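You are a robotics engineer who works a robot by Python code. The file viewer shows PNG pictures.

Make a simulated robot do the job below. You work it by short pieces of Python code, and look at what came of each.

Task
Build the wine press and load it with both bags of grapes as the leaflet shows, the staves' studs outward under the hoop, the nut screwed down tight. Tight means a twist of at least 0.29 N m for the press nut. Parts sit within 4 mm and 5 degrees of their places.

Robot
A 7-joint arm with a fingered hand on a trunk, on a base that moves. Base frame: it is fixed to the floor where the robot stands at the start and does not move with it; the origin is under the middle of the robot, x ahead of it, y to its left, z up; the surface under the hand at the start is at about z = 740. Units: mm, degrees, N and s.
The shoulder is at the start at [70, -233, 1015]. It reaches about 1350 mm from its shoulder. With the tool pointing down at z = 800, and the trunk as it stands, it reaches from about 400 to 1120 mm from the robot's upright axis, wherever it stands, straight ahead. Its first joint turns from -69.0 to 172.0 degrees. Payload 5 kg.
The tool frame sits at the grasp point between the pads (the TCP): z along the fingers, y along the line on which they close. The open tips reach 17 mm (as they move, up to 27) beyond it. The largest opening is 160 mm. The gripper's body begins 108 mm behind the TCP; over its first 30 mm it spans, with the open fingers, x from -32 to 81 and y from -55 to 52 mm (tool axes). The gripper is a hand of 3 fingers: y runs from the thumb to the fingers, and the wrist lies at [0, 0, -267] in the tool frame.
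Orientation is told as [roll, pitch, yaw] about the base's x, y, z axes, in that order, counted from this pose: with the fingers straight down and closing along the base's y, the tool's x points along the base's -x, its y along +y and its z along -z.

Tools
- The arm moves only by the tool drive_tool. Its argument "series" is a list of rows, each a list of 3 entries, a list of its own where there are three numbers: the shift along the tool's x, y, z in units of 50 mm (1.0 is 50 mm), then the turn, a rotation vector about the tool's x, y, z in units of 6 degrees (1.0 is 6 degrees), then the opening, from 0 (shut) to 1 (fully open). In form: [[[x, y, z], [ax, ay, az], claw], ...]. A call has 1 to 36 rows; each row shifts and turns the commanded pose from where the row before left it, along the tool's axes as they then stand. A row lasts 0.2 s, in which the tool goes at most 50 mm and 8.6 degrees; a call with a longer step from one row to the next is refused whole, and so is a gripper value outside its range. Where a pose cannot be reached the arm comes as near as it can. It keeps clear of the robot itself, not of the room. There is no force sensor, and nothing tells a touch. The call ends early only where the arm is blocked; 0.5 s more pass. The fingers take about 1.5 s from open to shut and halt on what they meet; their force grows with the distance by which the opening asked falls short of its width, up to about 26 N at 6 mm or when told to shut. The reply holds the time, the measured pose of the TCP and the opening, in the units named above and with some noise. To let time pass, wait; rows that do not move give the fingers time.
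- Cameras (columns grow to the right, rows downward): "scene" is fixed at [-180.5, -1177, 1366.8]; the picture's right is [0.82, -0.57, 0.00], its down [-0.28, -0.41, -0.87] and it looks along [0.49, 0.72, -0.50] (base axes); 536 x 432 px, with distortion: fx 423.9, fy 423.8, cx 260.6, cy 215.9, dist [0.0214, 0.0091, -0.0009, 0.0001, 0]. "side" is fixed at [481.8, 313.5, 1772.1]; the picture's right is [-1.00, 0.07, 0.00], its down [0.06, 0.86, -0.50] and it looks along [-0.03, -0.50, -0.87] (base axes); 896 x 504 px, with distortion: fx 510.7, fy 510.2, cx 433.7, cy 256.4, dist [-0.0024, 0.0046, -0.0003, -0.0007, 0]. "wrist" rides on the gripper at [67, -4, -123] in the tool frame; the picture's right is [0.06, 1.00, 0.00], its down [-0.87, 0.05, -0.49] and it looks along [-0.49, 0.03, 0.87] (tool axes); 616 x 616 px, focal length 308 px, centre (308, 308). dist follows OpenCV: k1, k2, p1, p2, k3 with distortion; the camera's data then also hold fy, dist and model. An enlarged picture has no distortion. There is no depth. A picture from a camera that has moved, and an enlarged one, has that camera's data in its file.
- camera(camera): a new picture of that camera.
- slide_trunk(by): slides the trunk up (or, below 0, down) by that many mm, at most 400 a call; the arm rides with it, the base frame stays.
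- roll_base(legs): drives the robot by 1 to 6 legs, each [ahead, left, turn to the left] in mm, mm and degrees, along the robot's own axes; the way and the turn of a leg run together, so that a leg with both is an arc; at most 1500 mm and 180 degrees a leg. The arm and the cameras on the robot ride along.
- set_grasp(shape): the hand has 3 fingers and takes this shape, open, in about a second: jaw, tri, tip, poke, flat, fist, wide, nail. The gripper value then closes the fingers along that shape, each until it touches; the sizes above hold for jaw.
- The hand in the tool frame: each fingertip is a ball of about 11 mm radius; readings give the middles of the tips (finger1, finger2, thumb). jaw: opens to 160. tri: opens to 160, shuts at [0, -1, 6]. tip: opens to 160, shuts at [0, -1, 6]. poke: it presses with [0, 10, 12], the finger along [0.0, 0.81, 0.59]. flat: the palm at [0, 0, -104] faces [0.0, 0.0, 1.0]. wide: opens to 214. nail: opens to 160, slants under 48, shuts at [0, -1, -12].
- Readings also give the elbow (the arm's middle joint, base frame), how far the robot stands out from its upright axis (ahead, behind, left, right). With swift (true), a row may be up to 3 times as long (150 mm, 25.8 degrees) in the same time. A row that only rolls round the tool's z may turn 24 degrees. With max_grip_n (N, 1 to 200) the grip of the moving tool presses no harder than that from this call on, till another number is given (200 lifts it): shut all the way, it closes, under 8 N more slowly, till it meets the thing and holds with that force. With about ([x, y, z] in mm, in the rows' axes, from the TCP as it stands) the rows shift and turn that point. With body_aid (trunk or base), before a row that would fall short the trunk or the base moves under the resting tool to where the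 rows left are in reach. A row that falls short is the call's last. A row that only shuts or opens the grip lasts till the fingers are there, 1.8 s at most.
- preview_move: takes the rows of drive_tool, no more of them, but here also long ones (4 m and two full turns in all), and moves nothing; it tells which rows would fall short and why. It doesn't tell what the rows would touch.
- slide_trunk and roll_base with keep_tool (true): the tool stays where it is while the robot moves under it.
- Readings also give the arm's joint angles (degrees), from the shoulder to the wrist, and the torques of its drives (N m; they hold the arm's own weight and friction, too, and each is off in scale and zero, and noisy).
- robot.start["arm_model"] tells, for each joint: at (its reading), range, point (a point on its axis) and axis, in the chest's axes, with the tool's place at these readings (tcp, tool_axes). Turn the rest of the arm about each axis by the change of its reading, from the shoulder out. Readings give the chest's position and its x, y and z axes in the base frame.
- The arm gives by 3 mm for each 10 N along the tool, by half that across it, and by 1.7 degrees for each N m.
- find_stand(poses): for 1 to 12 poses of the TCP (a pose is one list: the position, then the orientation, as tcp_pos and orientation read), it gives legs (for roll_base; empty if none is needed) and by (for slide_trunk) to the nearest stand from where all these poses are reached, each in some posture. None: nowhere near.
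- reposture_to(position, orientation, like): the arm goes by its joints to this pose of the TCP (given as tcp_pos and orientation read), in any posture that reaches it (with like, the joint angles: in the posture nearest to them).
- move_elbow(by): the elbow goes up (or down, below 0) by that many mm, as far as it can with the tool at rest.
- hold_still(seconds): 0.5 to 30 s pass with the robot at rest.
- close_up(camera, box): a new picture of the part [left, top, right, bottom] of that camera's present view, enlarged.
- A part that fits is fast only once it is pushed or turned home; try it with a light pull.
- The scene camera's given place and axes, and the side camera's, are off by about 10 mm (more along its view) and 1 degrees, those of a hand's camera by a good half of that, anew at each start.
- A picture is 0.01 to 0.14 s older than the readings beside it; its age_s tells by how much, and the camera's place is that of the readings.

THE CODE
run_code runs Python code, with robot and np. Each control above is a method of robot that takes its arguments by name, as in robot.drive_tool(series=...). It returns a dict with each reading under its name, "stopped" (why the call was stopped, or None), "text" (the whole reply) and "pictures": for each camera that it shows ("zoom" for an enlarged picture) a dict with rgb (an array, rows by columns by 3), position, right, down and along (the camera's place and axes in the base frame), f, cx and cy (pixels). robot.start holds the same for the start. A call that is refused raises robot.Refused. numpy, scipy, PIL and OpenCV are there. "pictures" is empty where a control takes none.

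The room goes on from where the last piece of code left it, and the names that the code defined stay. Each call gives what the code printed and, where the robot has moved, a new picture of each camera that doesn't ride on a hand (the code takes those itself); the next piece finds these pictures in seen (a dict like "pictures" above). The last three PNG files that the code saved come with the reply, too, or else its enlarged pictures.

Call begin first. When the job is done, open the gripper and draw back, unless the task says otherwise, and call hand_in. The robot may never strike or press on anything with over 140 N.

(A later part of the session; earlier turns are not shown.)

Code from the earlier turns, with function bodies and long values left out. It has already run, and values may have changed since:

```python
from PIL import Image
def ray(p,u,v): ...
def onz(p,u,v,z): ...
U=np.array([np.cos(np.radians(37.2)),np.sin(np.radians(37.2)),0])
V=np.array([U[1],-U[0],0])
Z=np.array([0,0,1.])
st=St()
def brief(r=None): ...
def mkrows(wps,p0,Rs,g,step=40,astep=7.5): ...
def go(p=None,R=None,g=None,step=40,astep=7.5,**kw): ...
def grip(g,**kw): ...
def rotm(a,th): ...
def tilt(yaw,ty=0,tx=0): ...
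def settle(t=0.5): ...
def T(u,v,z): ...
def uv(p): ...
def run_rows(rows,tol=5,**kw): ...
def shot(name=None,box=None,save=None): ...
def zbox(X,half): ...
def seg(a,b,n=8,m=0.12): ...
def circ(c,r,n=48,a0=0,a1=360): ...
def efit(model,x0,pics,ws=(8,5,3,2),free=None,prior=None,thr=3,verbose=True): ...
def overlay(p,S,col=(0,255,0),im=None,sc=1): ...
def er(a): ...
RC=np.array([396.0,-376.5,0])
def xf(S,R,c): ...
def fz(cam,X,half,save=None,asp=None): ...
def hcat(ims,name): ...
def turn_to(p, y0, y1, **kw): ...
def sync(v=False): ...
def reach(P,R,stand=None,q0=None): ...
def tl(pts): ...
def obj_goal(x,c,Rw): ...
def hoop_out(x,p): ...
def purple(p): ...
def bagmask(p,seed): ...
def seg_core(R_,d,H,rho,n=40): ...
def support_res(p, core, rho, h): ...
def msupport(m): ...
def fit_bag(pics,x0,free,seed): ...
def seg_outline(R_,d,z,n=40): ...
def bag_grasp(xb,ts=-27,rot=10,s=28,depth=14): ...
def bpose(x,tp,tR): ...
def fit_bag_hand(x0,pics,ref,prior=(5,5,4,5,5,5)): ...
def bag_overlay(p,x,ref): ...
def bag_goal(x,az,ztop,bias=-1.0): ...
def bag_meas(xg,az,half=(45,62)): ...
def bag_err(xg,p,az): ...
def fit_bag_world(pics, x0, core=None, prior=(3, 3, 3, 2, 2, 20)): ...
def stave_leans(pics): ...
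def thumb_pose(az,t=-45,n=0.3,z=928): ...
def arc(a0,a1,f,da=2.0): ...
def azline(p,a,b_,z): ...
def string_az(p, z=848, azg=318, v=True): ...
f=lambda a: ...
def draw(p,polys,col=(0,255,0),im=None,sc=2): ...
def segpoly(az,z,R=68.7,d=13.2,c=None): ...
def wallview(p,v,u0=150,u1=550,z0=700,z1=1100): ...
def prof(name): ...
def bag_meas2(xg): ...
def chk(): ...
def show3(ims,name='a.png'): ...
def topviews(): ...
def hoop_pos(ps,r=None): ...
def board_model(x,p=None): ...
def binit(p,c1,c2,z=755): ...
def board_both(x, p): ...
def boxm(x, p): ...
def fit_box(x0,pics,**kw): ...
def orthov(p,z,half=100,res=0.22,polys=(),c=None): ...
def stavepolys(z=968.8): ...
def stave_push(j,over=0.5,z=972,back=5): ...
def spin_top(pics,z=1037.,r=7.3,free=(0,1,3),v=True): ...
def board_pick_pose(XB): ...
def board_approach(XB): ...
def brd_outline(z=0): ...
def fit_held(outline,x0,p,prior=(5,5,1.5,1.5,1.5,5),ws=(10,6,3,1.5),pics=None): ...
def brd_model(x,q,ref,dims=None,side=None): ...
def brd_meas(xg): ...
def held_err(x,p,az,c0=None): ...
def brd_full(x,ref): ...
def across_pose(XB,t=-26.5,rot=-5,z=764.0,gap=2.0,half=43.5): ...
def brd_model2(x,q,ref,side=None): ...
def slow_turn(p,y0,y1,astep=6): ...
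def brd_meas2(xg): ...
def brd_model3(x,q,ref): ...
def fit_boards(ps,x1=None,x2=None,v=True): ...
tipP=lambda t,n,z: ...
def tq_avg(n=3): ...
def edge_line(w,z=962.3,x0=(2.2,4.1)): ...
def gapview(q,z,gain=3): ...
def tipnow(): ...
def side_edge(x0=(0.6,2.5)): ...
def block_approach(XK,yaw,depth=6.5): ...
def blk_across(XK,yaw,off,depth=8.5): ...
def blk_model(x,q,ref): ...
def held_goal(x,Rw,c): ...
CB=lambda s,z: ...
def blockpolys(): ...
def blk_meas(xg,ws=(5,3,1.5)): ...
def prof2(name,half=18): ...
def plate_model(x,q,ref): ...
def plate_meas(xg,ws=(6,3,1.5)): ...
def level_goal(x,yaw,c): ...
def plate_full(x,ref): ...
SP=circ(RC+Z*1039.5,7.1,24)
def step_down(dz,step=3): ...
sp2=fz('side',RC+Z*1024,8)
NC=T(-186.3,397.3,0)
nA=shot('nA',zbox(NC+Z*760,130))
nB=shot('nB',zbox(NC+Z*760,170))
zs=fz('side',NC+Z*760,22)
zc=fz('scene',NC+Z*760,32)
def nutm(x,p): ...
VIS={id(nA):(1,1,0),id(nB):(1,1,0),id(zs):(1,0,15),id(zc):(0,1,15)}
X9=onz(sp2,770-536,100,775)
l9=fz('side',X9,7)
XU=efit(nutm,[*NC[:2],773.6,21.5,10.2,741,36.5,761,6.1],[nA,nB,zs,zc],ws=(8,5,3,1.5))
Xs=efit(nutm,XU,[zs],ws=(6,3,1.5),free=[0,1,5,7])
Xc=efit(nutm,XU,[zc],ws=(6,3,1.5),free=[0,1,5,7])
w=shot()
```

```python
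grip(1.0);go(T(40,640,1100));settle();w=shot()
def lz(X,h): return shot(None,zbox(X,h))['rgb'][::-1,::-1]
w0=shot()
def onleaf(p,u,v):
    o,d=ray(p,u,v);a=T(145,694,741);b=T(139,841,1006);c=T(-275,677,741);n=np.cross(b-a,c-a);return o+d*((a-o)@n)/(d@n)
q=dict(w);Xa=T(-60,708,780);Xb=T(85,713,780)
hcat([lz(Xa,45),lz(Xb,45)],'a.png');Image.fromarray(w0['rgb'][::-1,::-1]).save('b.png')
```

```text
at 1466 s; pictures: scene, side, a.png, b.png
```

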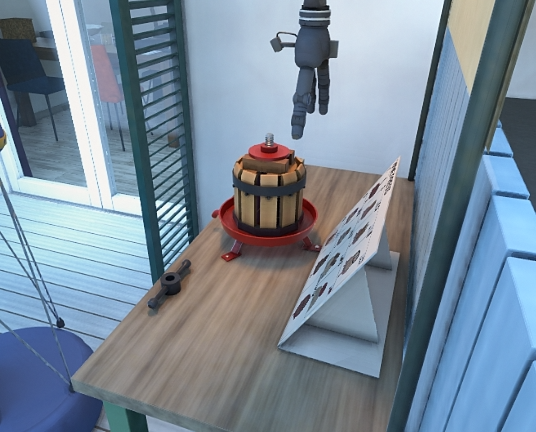

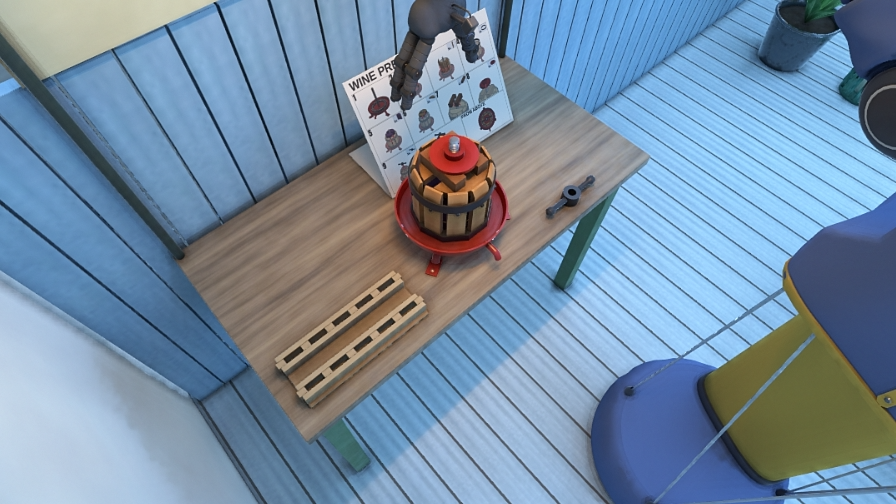

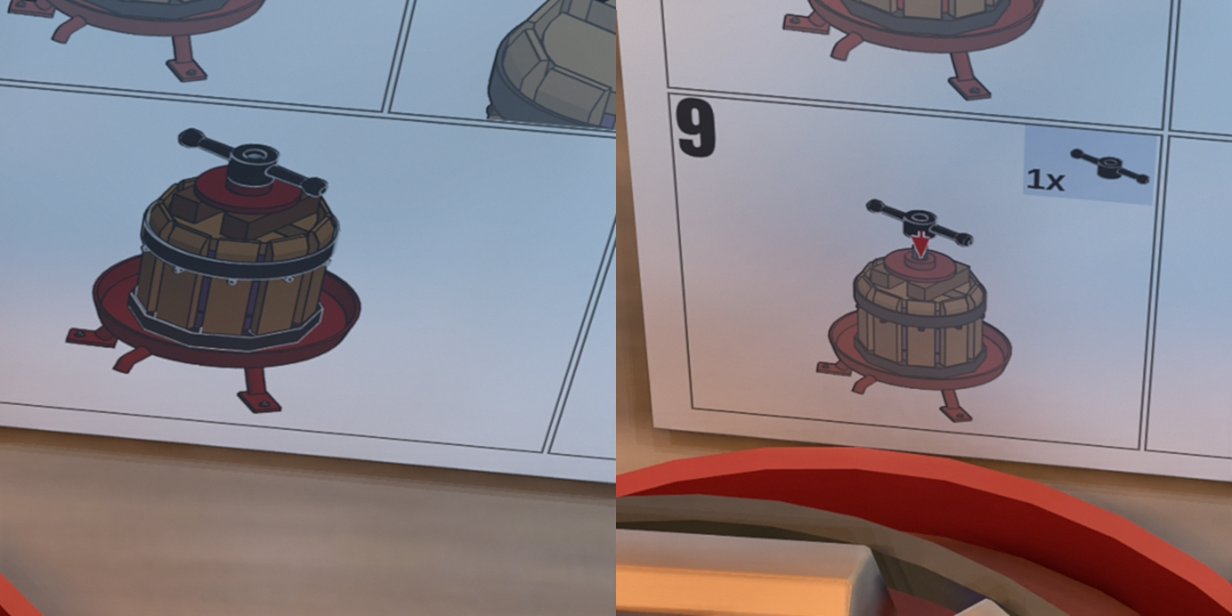

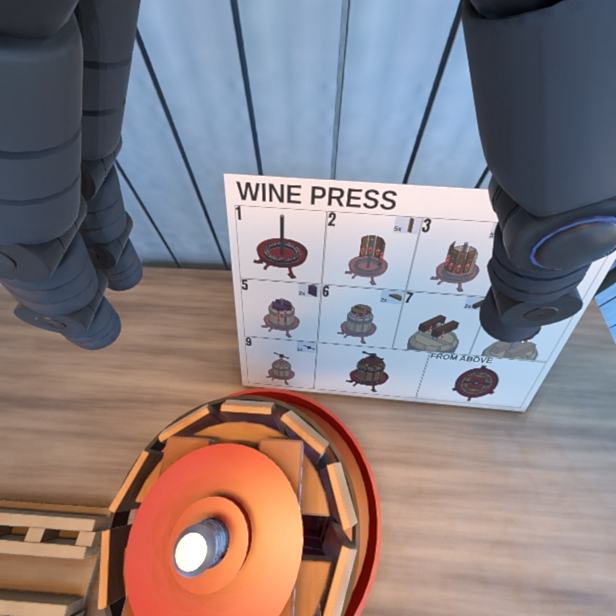

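```python
NC=np.r_[XU[:2],0];yawN=XU[6];R_=tilt(yawN);P_=NC-R_[:,1]*1.6+Z*767
turn_to(T(-186,440,1080),-53,yawN);st.yaw=yawN;go(P_+Z*60,R_,g=0.36);settle();sync();go(P_+Z*28,R_,step=15);settle()
def nut_model(x,q,ref):
    R,c=bpose(x,ref['tp'],ref['tR']);S=[circ([0,0,0],10.5,30),circ([0,0,0],21.9,6,35,80),circ([0,0,0],21.9,6,110,155),circ([0,0,0],21.9,10,235,312)]
    cam=(q['position']-c)@R
    for s in (1,-1):
        a=np.array([0,s*(28 if s>0 else 36),-12.5]);b=np.array([0,s*58,-12.5]);n=np.cross([0,1,0],cam-a);n/=np.linalg.norm(n);S+=[seg(a+n*6.1,b+n*6.1,8),seg(a-n*6.1,b-n*6.1,8)]
    return xf(np.vstack(S),R,c)
def nut_meas(xg,ws=(6,3,1.5),prior=(4,4,3,1,1,4)):
    w=shot(None,[150,120,470,440]);return efit(lambda x,q:nut_model(x,q,w),xg,[w],ws=ws,prior=prior),w
xg,w=nut_meas([0,1.6,21.4,0,0,0],(10,6,3,1.5),(4,4,1,.3,.3,4))
go(st.p+st.R@[xg[0]*0.8,(xg[1]-1.6)*0.8,0]-Z*(xg[2]+6.5),step=6);settle()
xg,w=nut_meas([0,1.6,-6.5,0,0,xg[5]],(10,6,3,1.5),(4,4,2,.3,.3,4))
grip(0.0,max_grip_n=200);settle(1.0);print(st.last['fingertips']);t0=tq_avg(2)
go(st.p+Z*12,step=4);settle();xg,w1=nut_meas(xg+[0,0.5,0,0,0,0],(10,6,3,1.5));print(st.last['fingertips'],tq_avg(2)-t0)
hcat([w['rgb'],overlay(w1,nut_model(xg,w1,w1)),fz('scene',st.p,28)['rgb']],'a.png')
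```

```text
fit [ 0.71  1.58 21.94  0.02 -0.04  0.28] n 88 med 0.23
fit [ 0.66  1.96 -6.64 -0.12 -0.01  0.3 ] n 87 med 0.23
[[15.7, 25.2, 5.6], [-14.5, 24.5, 5.5], [0.8, -28.1, 5.1]]
fit [ 0.4   2.37 -7.09  0.18 -0.39  0.59] n 84 med 0.16
[[15.7, 25.2, 5.6], [-14.5, 24.5, 5.5], [-0.5, -28.4, 3.9]] [ 0.52  0.85  0.95 -0.51  0.15 -0.21  0.06]
at 1482 s; pictures: scene, side, a.png
```

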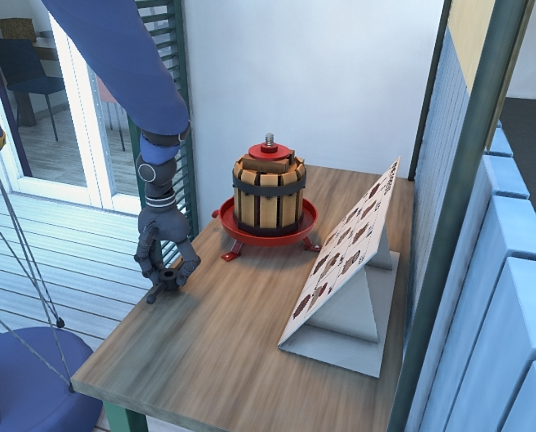

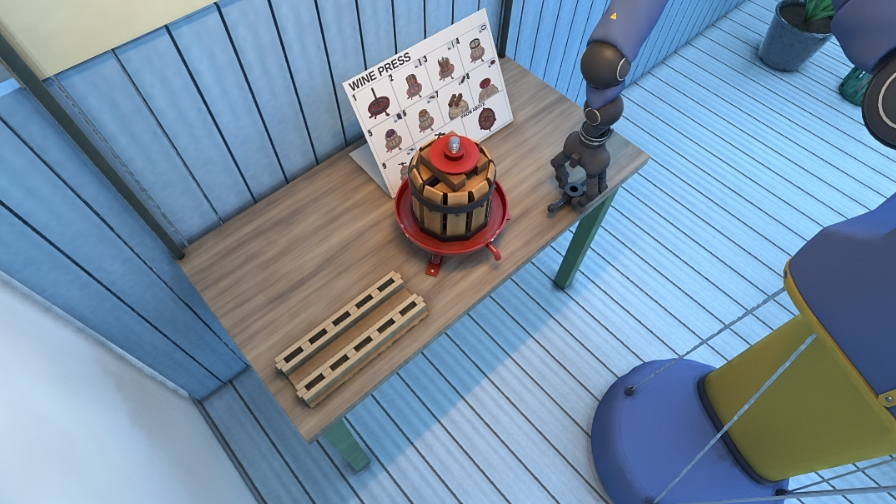

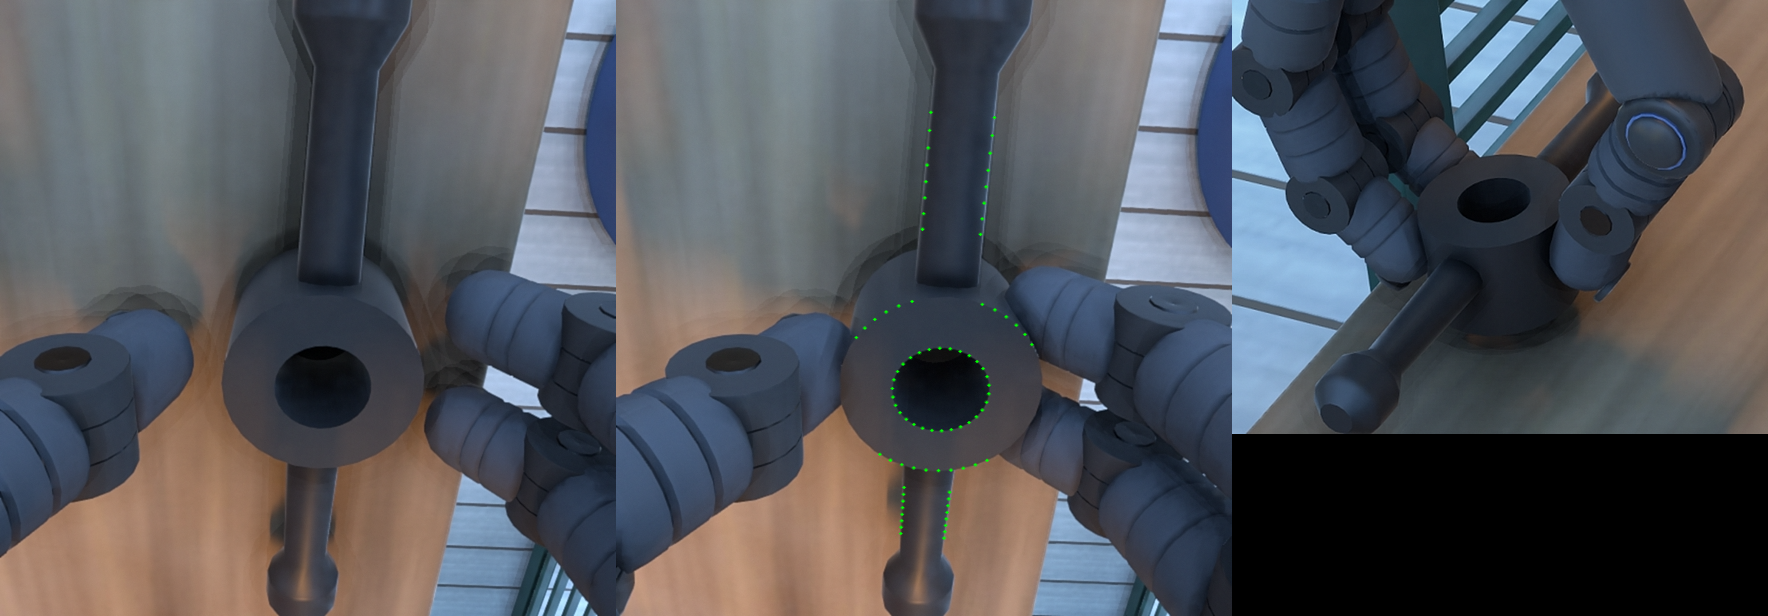

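```python
go(T(-170,500,800),step=20);go(T(-150,520,1100),step=30);assert st.last['opening']>25
go(T(88,539,1100),step=30);slow_turn(T(88,539,1100),st.yaw,190,astep=8);settle();sync();brief()
xg,w=nut_meas(xg,prior=(4,4,3,1,1,4))
def nut_goal(x,yaw,ztop,c=None):
    R=tilt(yaw);return (RC if c is None else c)+Z*ztop-R@x[:3],R
Pg,Rg=nut_goal(xg,190,1090);go(Pg,Rg);Pg,Rg=nut_goal(xg,190,1077);go(Pg,Rg,step=6);settle();xg,w=nut_meas(xg);print(held_err(xg,w,127.05));brief()
c1=fz('side',RC+Z*1050,20);c2=fz('scene',RC+Z*1050,24)
def nut_full(x,ref):
    R,c=bpose(x,ref['tp'],ref['tR']);return xf(np.vstack([circ([0,0,0],10.5,24),circ([0,0,0],21.9,36),circ([0,0,-32],21.9,36)]),R,c)
show3([overlay(q,SP,(255,255,0),overlay(q,nut_full(xg,w))) for q in (w,c1,c2)])
```

```text
t 1494.1 pos [ 396.7 -375.6 1099.3] ori [   0.2   -0.4 -169.9] open 30.8 q [ -14.4  134.6   -8.3  114.6  -47.8   28.1 -137.6] stopped None
fit [ 0.65  2.37 -7.    0.84 -0.18  1.42] n 89 med 0.23
fit [ 0.76  2.37 -7.19  0.77  0.15  1.43] n 90 med 0.2
(array([   0.81,    0.06, 1077.03]), array([   0.97,    0.23, -118.31]))
t 1496.2 pos [ 395.  -374.7 1069.7] ori [   0.     0.1 -169.8] open 30.8 q [ -16.   132.9   -8.5  115.4  -46.5   24.9 -137. ] stopped None
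at 1496 s; pictures: scene, side, a.png, b.png
```

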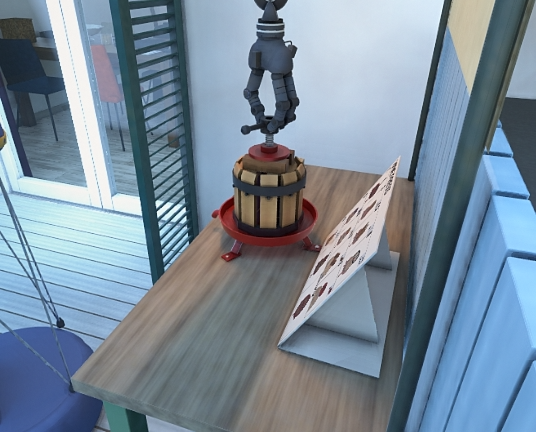

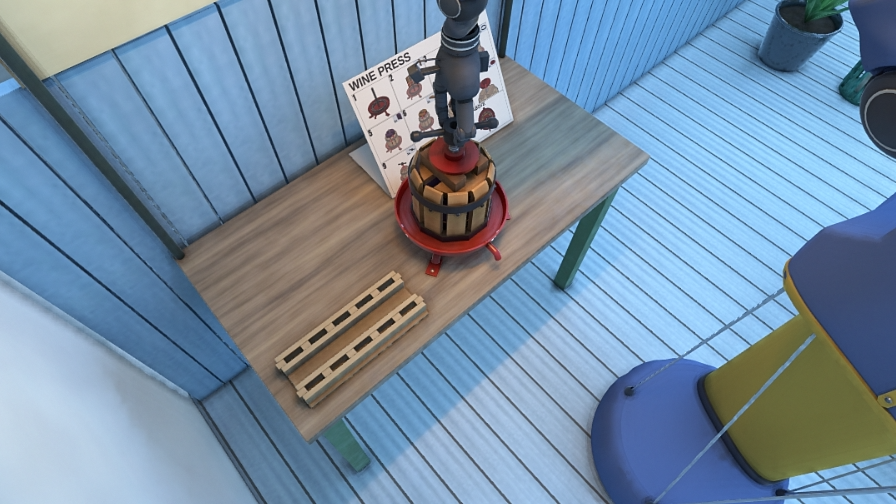

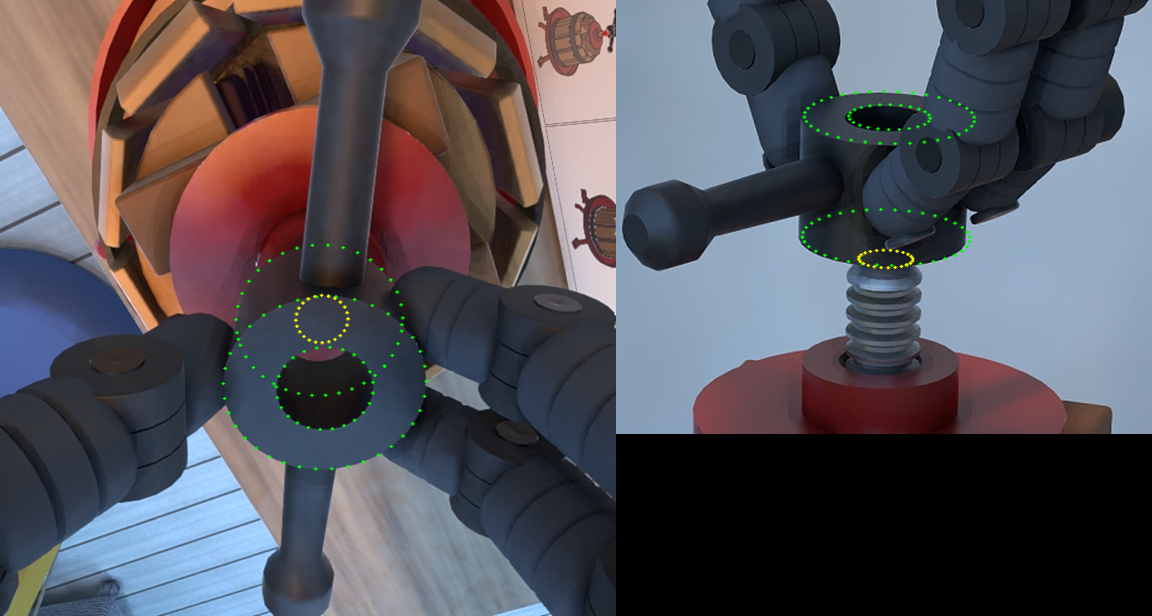

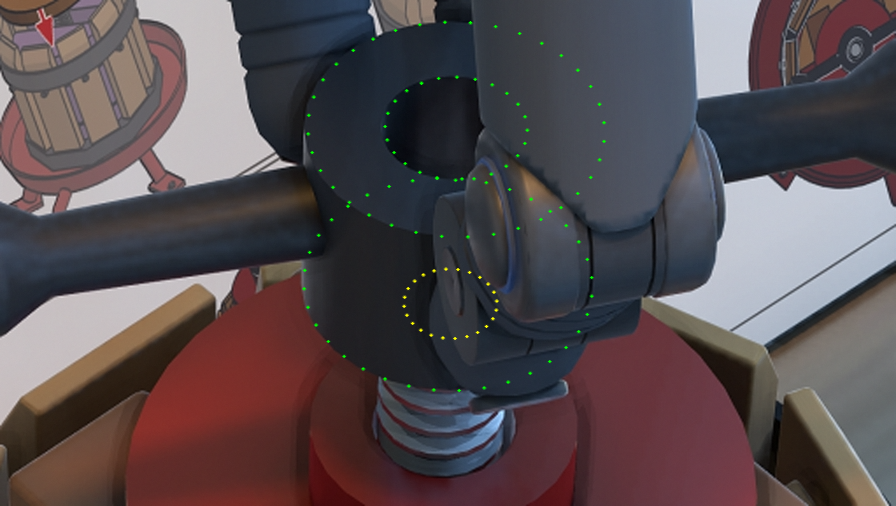

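```python
go(st.p-U*0.7)
lags=[]
for dz in (3,2,1.5,1.5,1.5,1.5,1.5,1.5,2,2,2,2):
    lags.append(step_down(dz))
    if lags[-1]-min(lags)>2.2: break
xg,w=nut_meas(xg);print(held_err(xg,w,127.05))
c2=fz('scene',RC+Z*1040,20)
hcat([w['rgb'],c2['rgb']],'a.png')
```

```text
1066.4 lag [ 0.7 -0.5 -0.6] [33.03, 11.05, -11.34, 0.29, -0.07, 0.5] 30.8
1065.7 lag [ 0.2 -0.7  0.7] [32.92, 11.78, -10.68, 0.31, -0.12, 0.5] 30.8
1064.1 lag [ 0.5 -0.4  0.6] [32.9, 10.98, -10.41, 0.3, -0.11, 0.55] 30.8
1062.8 lag [1.2 0.2 0.8] [33.5, 11.83, -9.94, 0.3, 0.0, 0.57] 30.8
1062.3 lag [1.1 0.2 1.8] [32.34, 10.33, -9.1, 0.43, 0.3, 0.61] 30.8
fit [ 0.78  2.37 -7.46  0.48  0.7   1.49] n 90 med 0.19
(array([   0.46,   -0.18, 1069.8 ]), array([   0.95,   -0.75, -118.37]))
at 1502 s; pictures: scene, side, a.png
```

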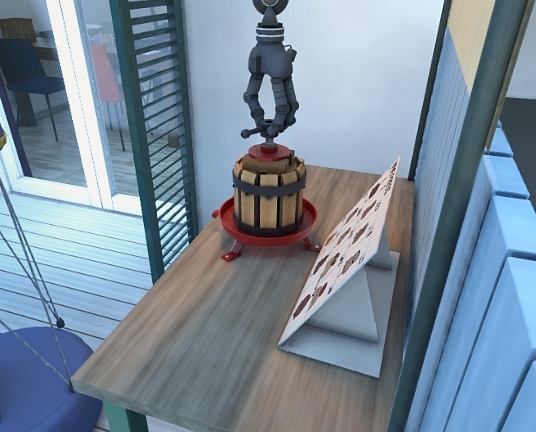

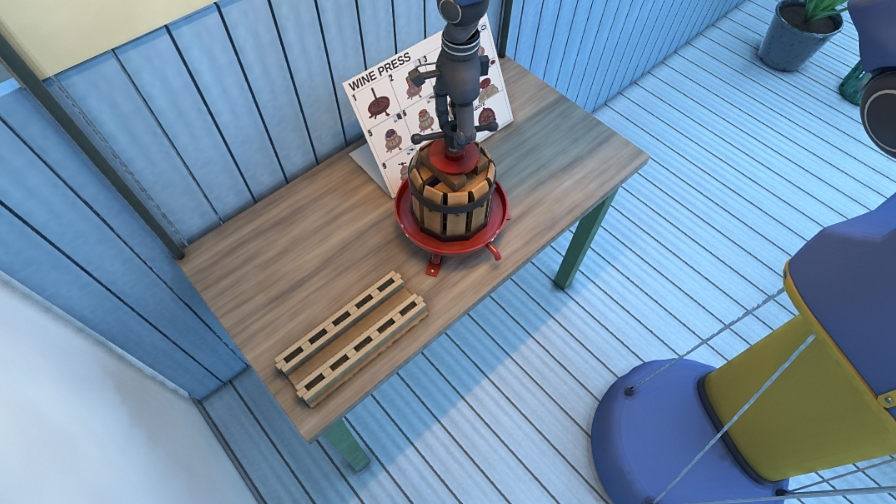

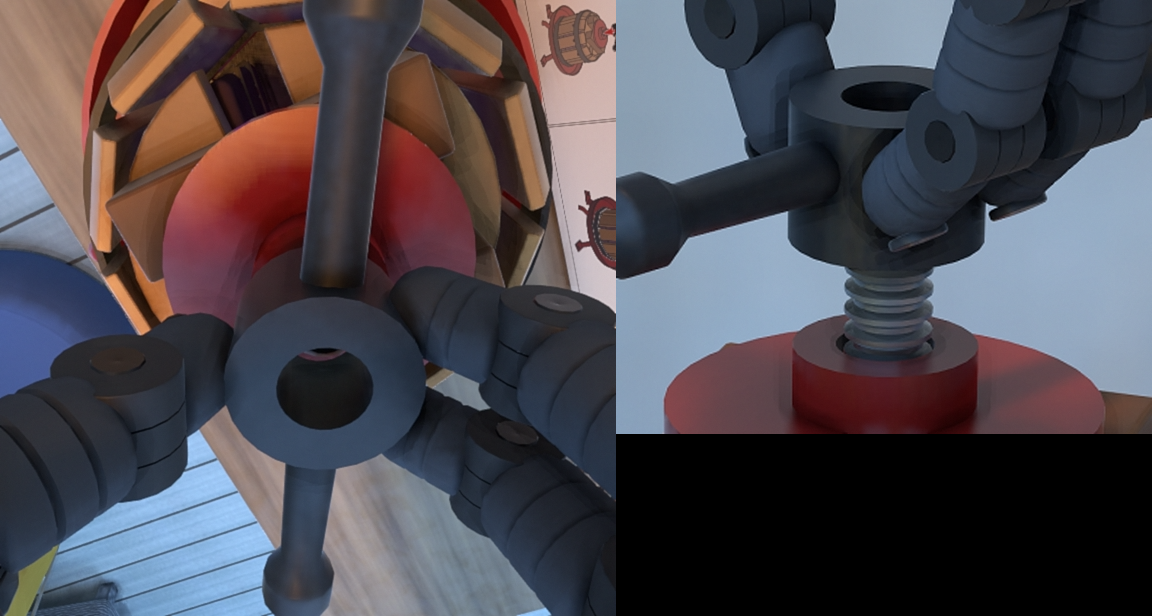

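```python
def screw(dyaw,dz,astep=8.0,dc=None):
    ax=np.r_[xg[:2],0];c=st.p+st.R@ax;n=int(np.ceil(abs(dyaw)/astep));wps=[]
    dc=np.zeros(3) if dc is None else np.array(dc)
    for i in range(1,n+1):
        R=rotm(Z,np.radians(dyaw*i/n))@st.R;wps.append((c+(dc-Z*dz)*i/n-R@ax,R))
    rows,_,_=mkrows(wps,st.p,st.R,st.g,40,8.5);run_rows(rows);st.yaw+=dyaw
def nut_state(tag=''):
    global xg
    settle();w=shot(None,[150,120,470,440]);x=efit(lambda x,q:nut_model(x,q,w),xg,[w],ws=(6,3,1.5),prior=(4,4,3,1,1,4),verbose=False);xg=x
    R,c=bpose(x,w['tp'],w['tR']);L=st.last
    print(tag,'yaw %.0f J7 %.0f'%(st.yaw,L['joint angles'][6]),'top %.1f'%c[2],'off',uv(c-RC)[:2].round(1),'lag',uv(w['tp']-st.p).round(1),'inhand',x.round(1),'tq',L['joint torques'][1:]);return c[2],(w['tp']-st.p)[2],w
go(st.p+V*0.7);nut_state()
for k in range(6):
    screw(-45,0.62);z,lag,w=nut_state(k)
    if lag>4 or abs(st.last['joint torques'][6]-0.55)>0.5: break
c2=fz('scene',RC+Z*1040,20)
hcat([w['rgb'],c2['rgb']],'a.png')
```

```text
yaw 190 J7 -137 top 1067.6 off [0.5 1.6] lag [ 0.9  0.7 -0.4] inhand [ 1.   2.4 -7.5  0.7  0.5  1.5] tq [33.36, 11.45, -11.01, 0.44, -0.12, 0.56]
0 yaw 145 J7 -94 top 1067.8 off [0.5 0. ] lag [ 1.  -0.8  0.7] inhand [ 0.8  2.4 -7.2  0.8  0.6  1.6] tq [34.61, 13.41, -9.5, 0.99, 0.11, 0.52]
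1 yaw 100 J7 -50 top 1066.5 off [0.3 0.6] lag [ 0.9 -0.4 -0.1] inhand [ 1.1  2.4 -7.3  0.7  0.3  2. ] tq [36.77, 15.09, -10.12, 0.87, -0.79, 0.5]
2 yaw 55 J7 -7 top 1064.8 off [0.4 0.8] lag [ 0.9 -0.2 -0.8] inhand [ 1.   2.3 -6.9  0.4  0.4  2.6] tq [36.96, 14.54, -8.85, 0.55, -0.54, 0.55]
3 yaw 10 J7 37 top 1064.0 off [ 0.6 -0.6] lag [ 1.4 -1.6 -1. ] inhand [ 1.2  2.2 -7.   0.3  0.7  2.3] tq [38.61, 17.31, -10.44, 0.52, -1.0, 0.6]
4 yaw -35 J7 82 top 1063.9 off [ 0.2 -0.2] lag [ 1.2 -1.1 -0.4] inhand [ 1.3  2.  -6.9  0.1  0.4  2.6] tq [39.23, 17.46, -7.21, 0.04, -0.05, 0.58]
5 yaw -80 J7 127 top 1062.8 off [ 0.2 -0. ] lag [ 0.9 -1.1 -0.7] inhand [ 1.3  2.3 -6.7  0.   0.1  2.7] tq [37.85, 15.58, -6.57, -1.05, 0.76, 0.58]
at 1515 s; pictures: scene, side, a.png
```

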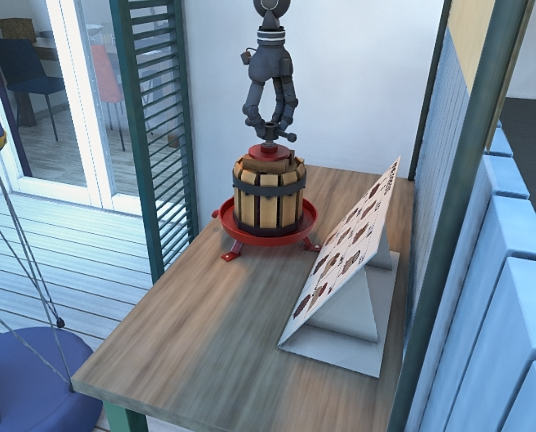

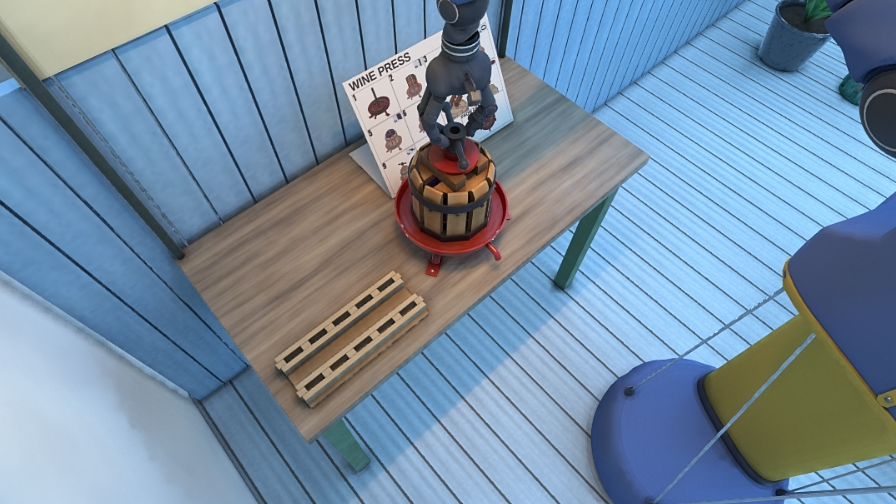

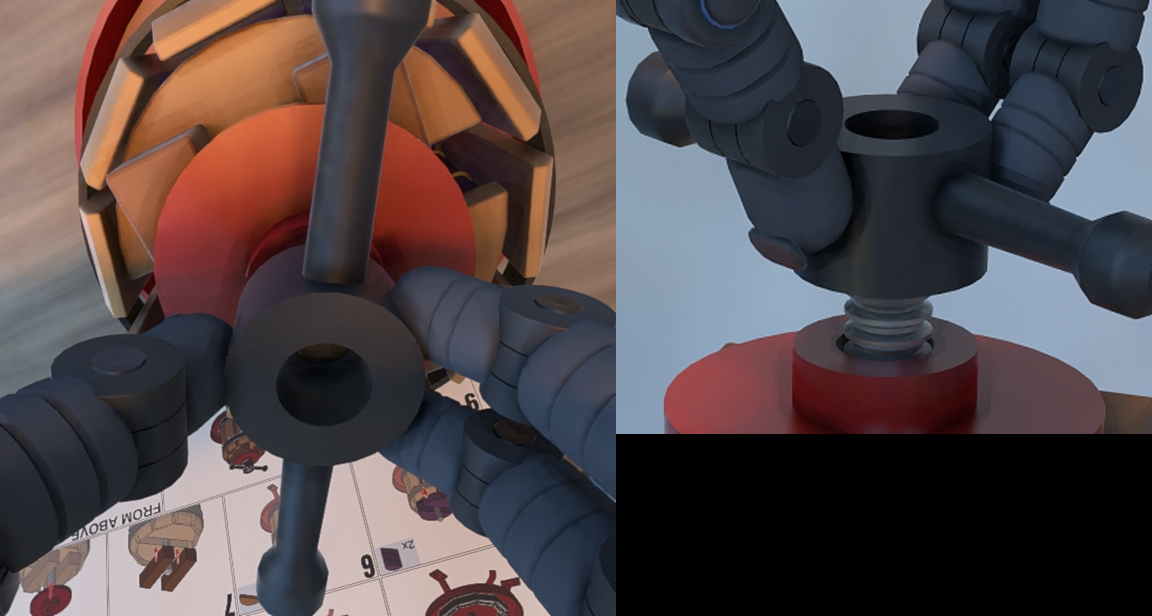

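```python
go(st.p+Z*2.5);nut_state('pull');go(st.p-Z*3.6);z,lag,w=nut_state('back')
PITCH=6.0
def regrasp(dyaw=180,ztop=None):
    global xg
    ax=np.r_[0.3,2.0,0];rz=xg[5]
    grip(0.42);go(st.p+Z*27,step=14)
    R=tilt(st.yaw-rz);y0=st.yaw-rz
    slow_turn(RC+Z*st.p[2]-tilt(y0+dyaw)@ax,st.yaw,y0+dyaw,astep=8.4);settle();sync()
    h=st.p[2]-ztop
    w=shot(None,[150,120,470,440]);x=efit(lambda x,q:nut_model(x,q,w),[0.3,2.0,h,0,0,0],[w],ws=(10,6,3,1.5),prior=(4,4,1,.3,.3,6),verbose=False)
    print('  over',x.round(1));assert abs(x[5])<10 and np.hypot(x[0]-.3,x[1]-2)<4
    st.yaw-=x[5];R=tilt(st.yaw);go(st.p+st.R@np.r_[(x[:2]-ax[:2])*0.8,0]-Z*(h+7.0),R,g=0.36,step=9)
    grip(0.0,max_grip_n=200);xg=np.array([0.5,2.3,-7,0,0,0.]);return nut_state('  grip')
z,lag,w=regrasp(180,z)
for k in range(2):
    screw(-90,PITCH/4);z,lag,w=nut_state(k)
c2=fz('scene',RC+Z*1035,20)
hcat([w['rgb'],c2['rgb']],'a.png')
```

```text
pull yaw -80 J7 127 top 1062.6 off [ 0.1 -0.1] lag [ 0.9 -1.1 -3. ] inhand [ 1.3  2.2 -6.4  0.1  0.1  2.8] tq [39.63, 17.91, -7.73, -0.56, 0.42, 0.57]
back yaw -80 J7 127 top 1062.8 off [ 0.1 -0.1] lag [ 1.  -1.   0.2] inhand [ 1.3  2.1 -6.9 -0.1  0.1  2.9] tq [37.16, 14.72, -6.56, 0.06, 0.41, 0.59]
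  over [ 1.4  2.1 20.4 -0.2 -0.  -0.2]
  grip yaw 97 J7 -45 top 1063.2 off [-0.6 -0.2] lag [-1.4 -0.6  0.3] inhand [ 0.6  2.1 -7.1  0.1  0.3  0.2] tq [32.03, 10.42, -9.37, -0.34, 0.18, 0.66]
0 yaw 7 J7 42 top 1061.6 off [0.2 0.2] lag [-0.6  0.2 -0.2] inhand [ 0.8  2.5 -7.5  0.3  0.6  0.1] tq [35.35, 12.07, -7.88, -1.31, 0.01, 0.58]
1 yaw -83 J7 130 top 1060.3 off [-0.3  0.8] lag [-1.3  1.   0.3] inhand [ 0.9  2.6 -7.2  0.   0.2  0.5] tq [37.03, 13.23, -7.74, -1.04, -0.23, 0.53]
at 1535 s; pictures: scene, side, a.png
```

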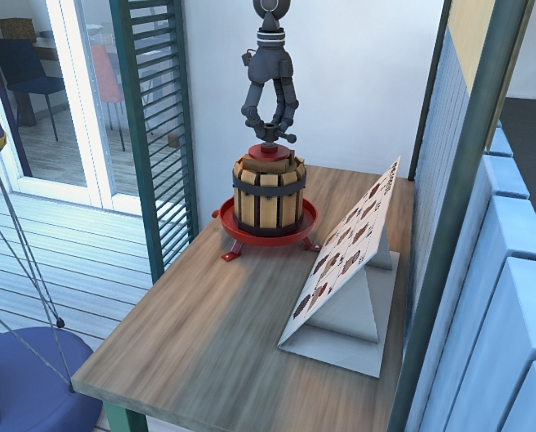

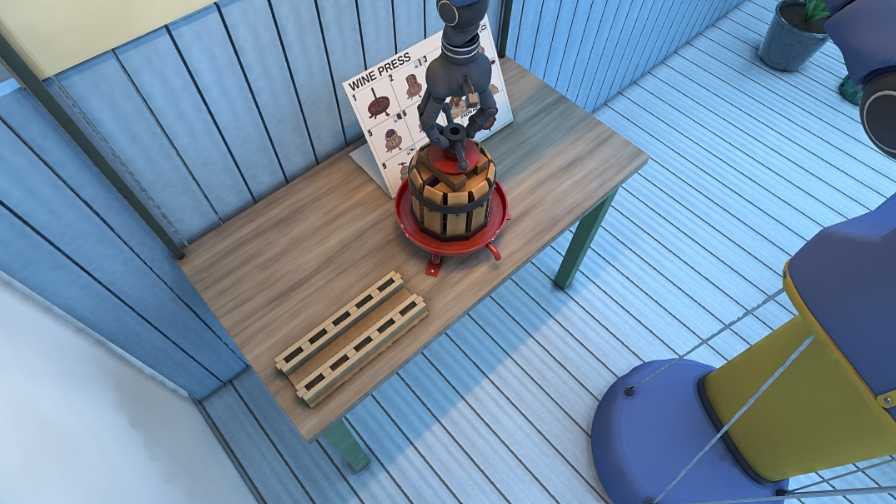

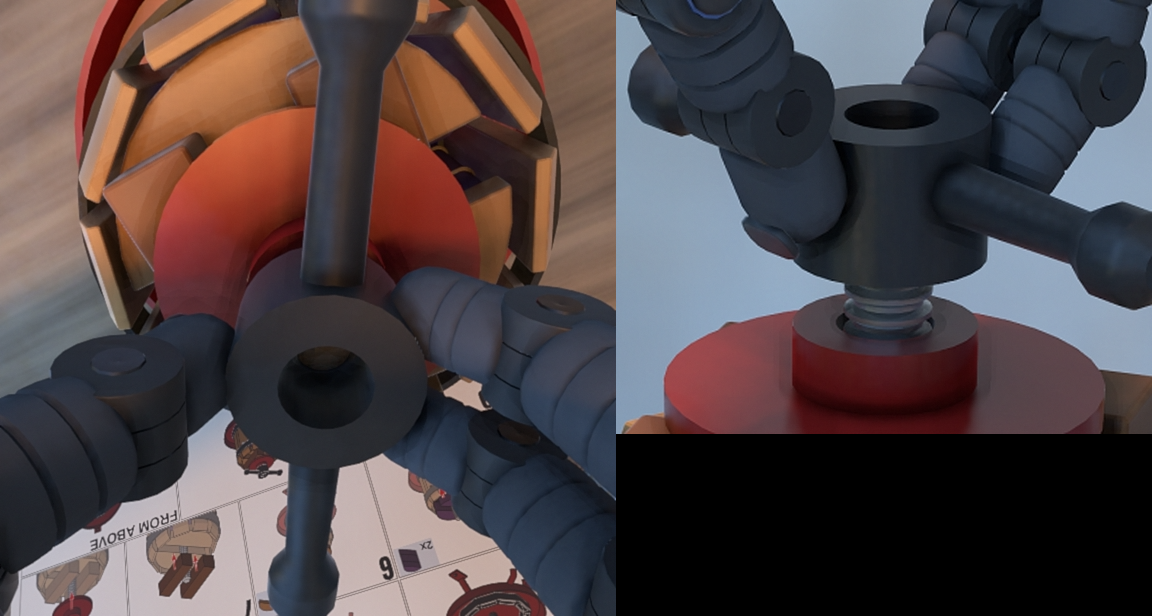

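```python
PITCH=5.2
for i in range(5):
    z,lag,w=regrasp(180,z);stop=False
    for k in range(2):
        screw(-90,PITCH/4);z,lag,w=nut_state((i,k))
        if abs(xg[5])>5 or abs(st.last['joint torques'][6]-0.56)>0.22 or abs(lag)>3 or z<1046.3: stop=True;break
    if stop: break
c2=fz('scene',RC+Z*1025,20)
hcat([w['rgb'],c2['rgb']],'a.png')
```

```text
over [-0.5  1.6 19.8 -0.2 -0.   0.1]
  grip yaw 97 J7 -45 top 1060.8 off [0.4 0.6] lag [-0.2  0.4 -0.2] inhand [ 0.2  1.3 -7.6 -0.4  0.   0.1] tq [34.14, 12.41, -10.0, 0.36, -0.25, 0.61]
(0, 0) yaw 7 J7 42 top 1058.6 off [-0.4 -0.3] lag [-1.1 -0.7 -1.2] inhand [ 0.1  1.2 -7.8  0.5  0.7 -0.7] tq [36.69, 14.34, -8.08, -0.8, 0.02, 0.61]
(0, 1) yaw -83 J7 130 top 1057.5 off [0.3 0.8] lag [-0.4  0.2 -0.5] inhand [-0.1  1.3 -7.2  0.2  0.3 -1. ] tq [37.68, 14.71, -5.63, -1.64, 1.0, 0.66]
  over [ 0.5  1.4 20.4 -0.  -0.1 -0.3]
  grip yaw 98 J7 -46 top 1057.8 off [-0.1  0. ] lag [ 0.6  0.3 -1.2] inhand [ 0.4  2.5 -8.5  0.2  0.3  0.6] tq [33.12, 10.19, -9.06, -0.17, 0.14, 0.53]
(1, 0) yaw 8 J7 40 top 1057.3 off [0.4 0.4] lag [ 1.   0.9 -0.7] inhand [ 0.4  2.8 -8.8  0.7  0.7  0.3] tq [35.12, 11.65, -6.53, -1.16, 0.43, 0.57]
(1, 1) yaw -82 J7 129 top 1055.4 off [ 0.2 -0.3] lag [ 0.3 -0.1 -1. ] inhand [ 0.3  3.5 -8.5  0.2  0.5  0.3] tq [36.26, 14.36, -4.53, -0.44, 1.31, 0.51]
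  over [ 1.6  2.4 19.7 -0.1 -0.  -0.1]
  grip yaw 98 J7 -46 top 1056.2 off [-1.2  0.4] lag [-1.3  0.6 -0.7] inhand [ 0.6  1.9 -8.5  0.3  0.4  0.1] tq [32.92, 10.44, -8.29, 0.06, 0.1, 0.56]
(2, 0) yaw 8 J7 41 top 1054.4 off [-0.  -0.3] lag [-0.7  0.7 -1.3] inhand [ 0.4  2.8 -8.5  0.5  0.8 -0.1] tq [36.08, 12.1, -9.45, -0.71, -0.68, 0.63]
(2, 1) yaw -82 J7 129 top 1052.3 off [1.  0.3] lag [ 0.2  1.  -1.6] inhand [ 0.3  3.1 -8.1  0.2  0.9 -0.1] tq [35.57, 12.53, -5.75, -1.35, 0.6, 0.65]
  over [-0.7  1.9 19.3  0.  -0.   0.3]
  grip yaw 98 J7 -47 top 1052.5 off [-0.2  0.4] lag [ 0.3  1.  -0.2] inhand [ 0.1  1.9 -7.5  0.1  0.6  0.1] tq [33.26, 10.25, -8.53, -0.36, 0.33, 0.52]
(3, 0) yaw 8 J7 40 top 1051.6 off [ 0.  -0.6] lag [0.6 0.1 0. ] inhand [ 0.2  1.8 -7.6  0.4  0.8 -0.3] tq [35.1, 13.84, -7.24, 0.5, 0.27, 0.49]
(3, 1) yaw -82 J7 128 top 1051.0 off [ 0.7 -0.6] lag [ 1.1 -0.1  0.9] inhand [ 0.1  2.  -7.4  0.1  0.4 -0.4] tq [36.63, 14.69, -5.97, 0.06, 0.18, 0.57]
  over [ 0.6  3.2 20.  -0.1 -0.  -0.3]
  grip yaw 99 J7 -46 top 1050.4 off [-0.1 -1. ] lag [ 0.5  0.6 -0.1] inhand [ 0.2  2.6 -6.6  0.1  0.3 -0. ] tq [32.85, 11.28, -9.01, 0.0, 0.1, 0.6]
(4, 0) yaw 9 J7 40 top 1048.8 off [ 0.2 -0.7] lag [ 0.4  1.1 -0.1] inhand [-0.1  2.9 -6.2  0.   0.2 -0.2] tq [34.9, 13.45, -9.13, 0.12, -0.75, 0.54]
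(4, 1) yaw -81 J7 128 top 1047.4 off [-0.3  0.3] lag [-0.1  2.  -0.2] inhand [-0.   2.9 -6.3 -0.1  0.1 -0.2] tq [35.98, 14.38, -5.68, -0.18, 0.17, 0.53]
at 1626 s; pictures: scene, side, a.png
```

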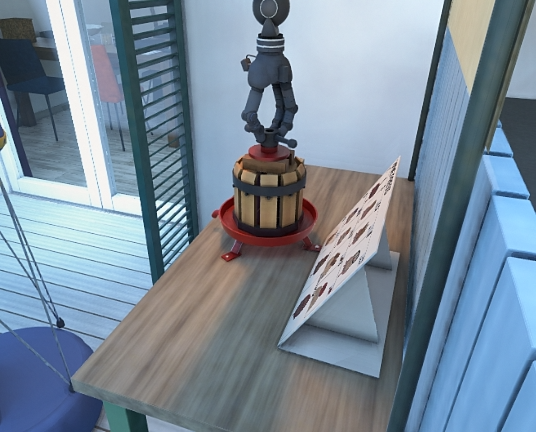

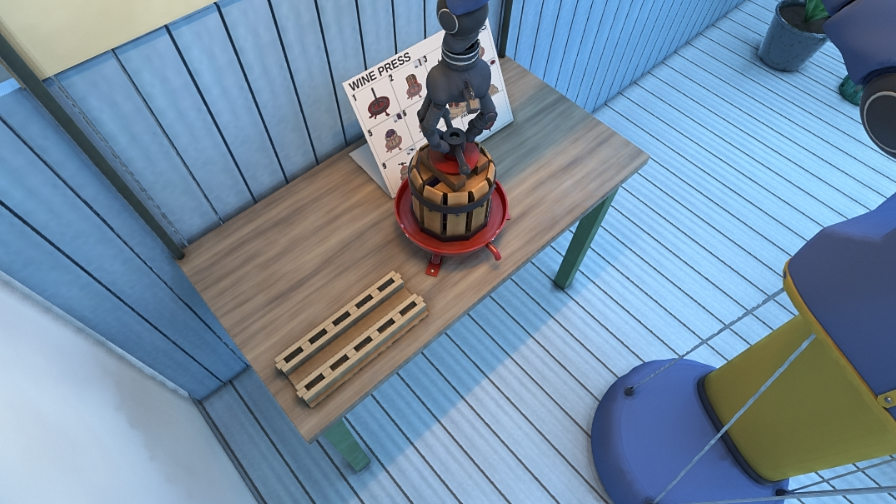

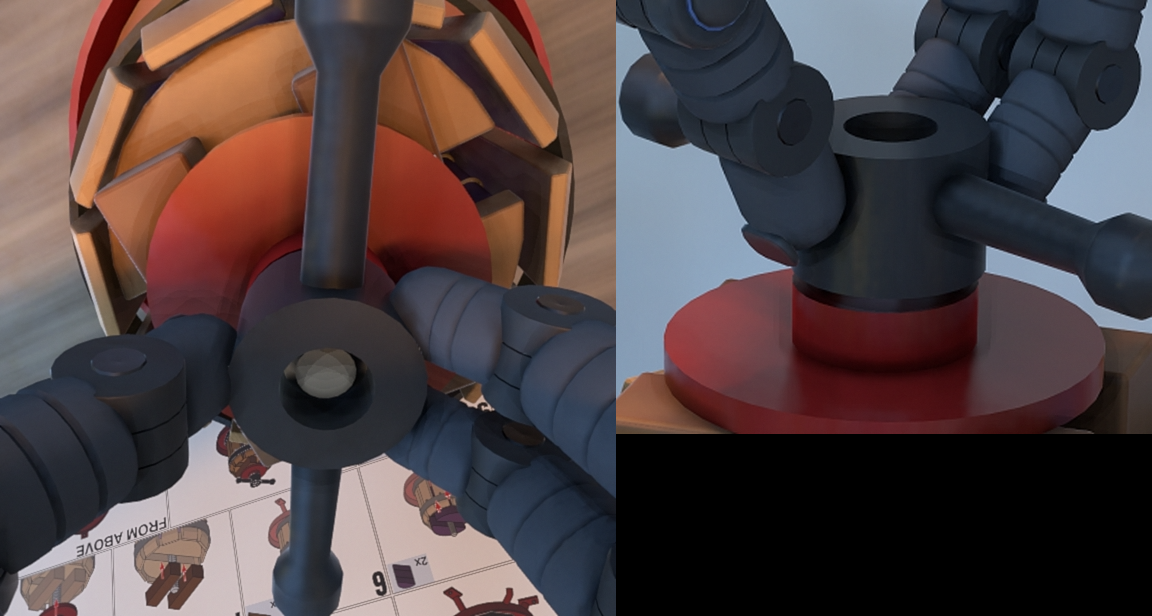

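```python
PITCH=5.0
def twist(n=3): return tq_avg(n)[6]
z,lag,w=regrasp(180,z);base7=twist(4);print('base',base7);stop=False
ref=fz('side',RC+Z*990,30)
for k in range(6):
    screw(-30,PITCH/12);z,lag,w=nut_state(k)
    if abs(xg[5])>3 or abs(st.last['joint torques'][6]-base7)>0.2 or abs(lag)>3: stop=True;break
if not stop:
    z,lag,w=regrasp(180,z)
    for k in range(12):
        screw(-12,PITCH/30);z,lag,w=nut_state(k)
        if abs(xg[5])>3 or abs(st.last['joint torques'][6]-base7)>0.2 or abs(lag)>3: stop=True;break
print(twist(4)-base7)
c2=fz('scene',RC+Z*1015,22)
hcat([w['rgb'],c2['rgb']],'a.png')
```

```text
over [-0.6  2.5 21.3 -0.2  0.  -0.2]
  grip yaw 99 J7 -47 top 1048.4 off [-0.1  0.1] lag [ 1.3 -0.4 -0.9] inhand [ 0.9  2.6 -8.9  0.2  0.8 -0.3] tq [32.92, 9.95, -8.45, -0.61, -0.09, 0.57]
base 0.5625
0 yaw 69 J7 -19 top 1048.7 off [-0.5  0.6] lag [ 1.1 -0.  -0.7] inhand [ 1.   2.7 -9.4  0.   1.6 -0.4] tq [34.76, 9.81, -9.71, -1.07, -0.63, 0.56]
1 yaw 39 J7 10 top 1048.4 off [-0.3  0. ] lag [ 1.2 -0.2 -0.3] inhand [ 0.9  3.  -9.1  0.2  1.7 -0.5] tq [36.0, 11.41, -7.97, -1.65, -0.19, 0.44]
2 yaw 9 J7 39 top 1048.1 off [-0.6 -0.3] lag [ 1.2 -0.  -0.6] inhand [ 1.3  3.3 -9.5  0.6  1.7 -0.5] tq [36.73, 12.65, -10.42, -0.93, -0.97, 0.6]
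3 yaw -21 J7 69 top 1047.4 off [-0.4 -0.7] lag [ 1.2 -0.5 -0.8] inhand [ 1.3  3.3 -9.5  0.3  1.8 -0.5] tq [36.56, 12.43, -8.15, -1.55, -0.47, 0.59]
4 yaw -51 J7 98 top 1046.2 off [ 0.4 -0.2] lag [ 2.   0.1 -1.4] inhand [ 1.3  3.4 -9.2  0.1  1.6 -0.4] tq [36.66, 12.05, -7.38, -1.75, -0.38, 0.56]
5 yaw -81 J7 128 top 1046.0 off [0.4 0.1] lag [ 2.2  0.4 -0.7] inhand [ 1.3  3.2 -8.8  0.1  1.3 -0.3] tq [36.92, 13.2, -6.47, -1.76, -0.31, 0.59]
  over [ 0.9  3.6 19.9 -0.  -0.   0. ]
  grip yaw 99 J7 -47 top 1045.7 off [-0.1  0.6] lag [ 0.2 -0.  -0. ] inhand [ 1.3  1.9 -6.7  0.3  0.9  0.1] tq [32.89, 10.35, -9.79, 0.1, -0.33, 0.58]
0 yaw 87 J7 -36 top 1046.0 off [-0.2  0.7] lag [0.3 0.3 0.5] inhand [ 1.1  2.2 -6.6  0.3  0.9  0.1] tq [32.94, 9.81, -10.73, -0.33, -0.72, 0.48]
1 yaw 75 J7 -24 top 1044.7 off [-0.7  0.4] lag [-0.1 -0.2 -0.7] inhand [ 1.4  2.  -6.8  0.2  1.2  0.3] tq [32.09, 10.88, -8.65, 0.01, -0.13, 0.62]
2 yaw 63 J7 -12 top 1045.0 off [-1.  -0.5] lag [-0.1 -1.  -0.8] inhand [ 1.6  2.3 -7.2  0.2  1.4  0.2] tq [33.5, 11.97, -10.82, -0.02, -0.73, 0.51]
3 yaw 51 J7 -1 top 1045.1 off [-0.  -0.2] lag [ 0.7 -0.5 -0.1] inhand [ 1.4  2.5 -6.8  0.3  1.2  0.4] tq [34.21, 11.42, -9.47, -0.28, -0.78, 0.55]
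4 yaw 39 J7 11 top 1044.9 off [-0.2  0.7] lag [0.4 0.6 0.1] inhand [ 1.3  2.6 -6.6  0.3  1.1  0.4] tq [35.09, 11.31, -10.47, -0.84, -1.02, 0.57]
5 yaw 27 J7 22 top 1045.3 off [0.6 0.7] lag [1.1 0.6 0.9] inhand [ 1.1  2.6 -6.4  0.6  1.   0.2] tq [34.88, 11.43, -9.26, -1.17, -0.44, 0.54]
6 yaw 15 J7 34 top 1044.0 off [ 0.3 -0.3] lag [ 1.  -0.4 -0.4] inhand [ 1.3  2.6 -6.5  0.5  1.1  0.3] tq [35.58, 12.19, -7.97, -0.7, -0.17, 0.57]
7 yaw 3 J7 45 top 1044.4 off [-0.  -0.3] lag [ 0.7 -0.3 -0.2] inhand [ 1.4  2.6 -6.8  0.5  1.2 -0.5] tq [35.63, 11.02, -7.69, -1.19, -0.09, 0.67]
8 yaw -9 J7 56 top 1045.0 off [-0.1 -0.8] lag [ 0.8 -0.7  0.2] inhand [ 1.6  2.6 -7.2  0.7  1.1 -1.6] tq [35.05, 10.85, -7.49, -0.86, -0.01, 0.88]
0.3125
at 1675 s; pictures: scene, side, a.png
```

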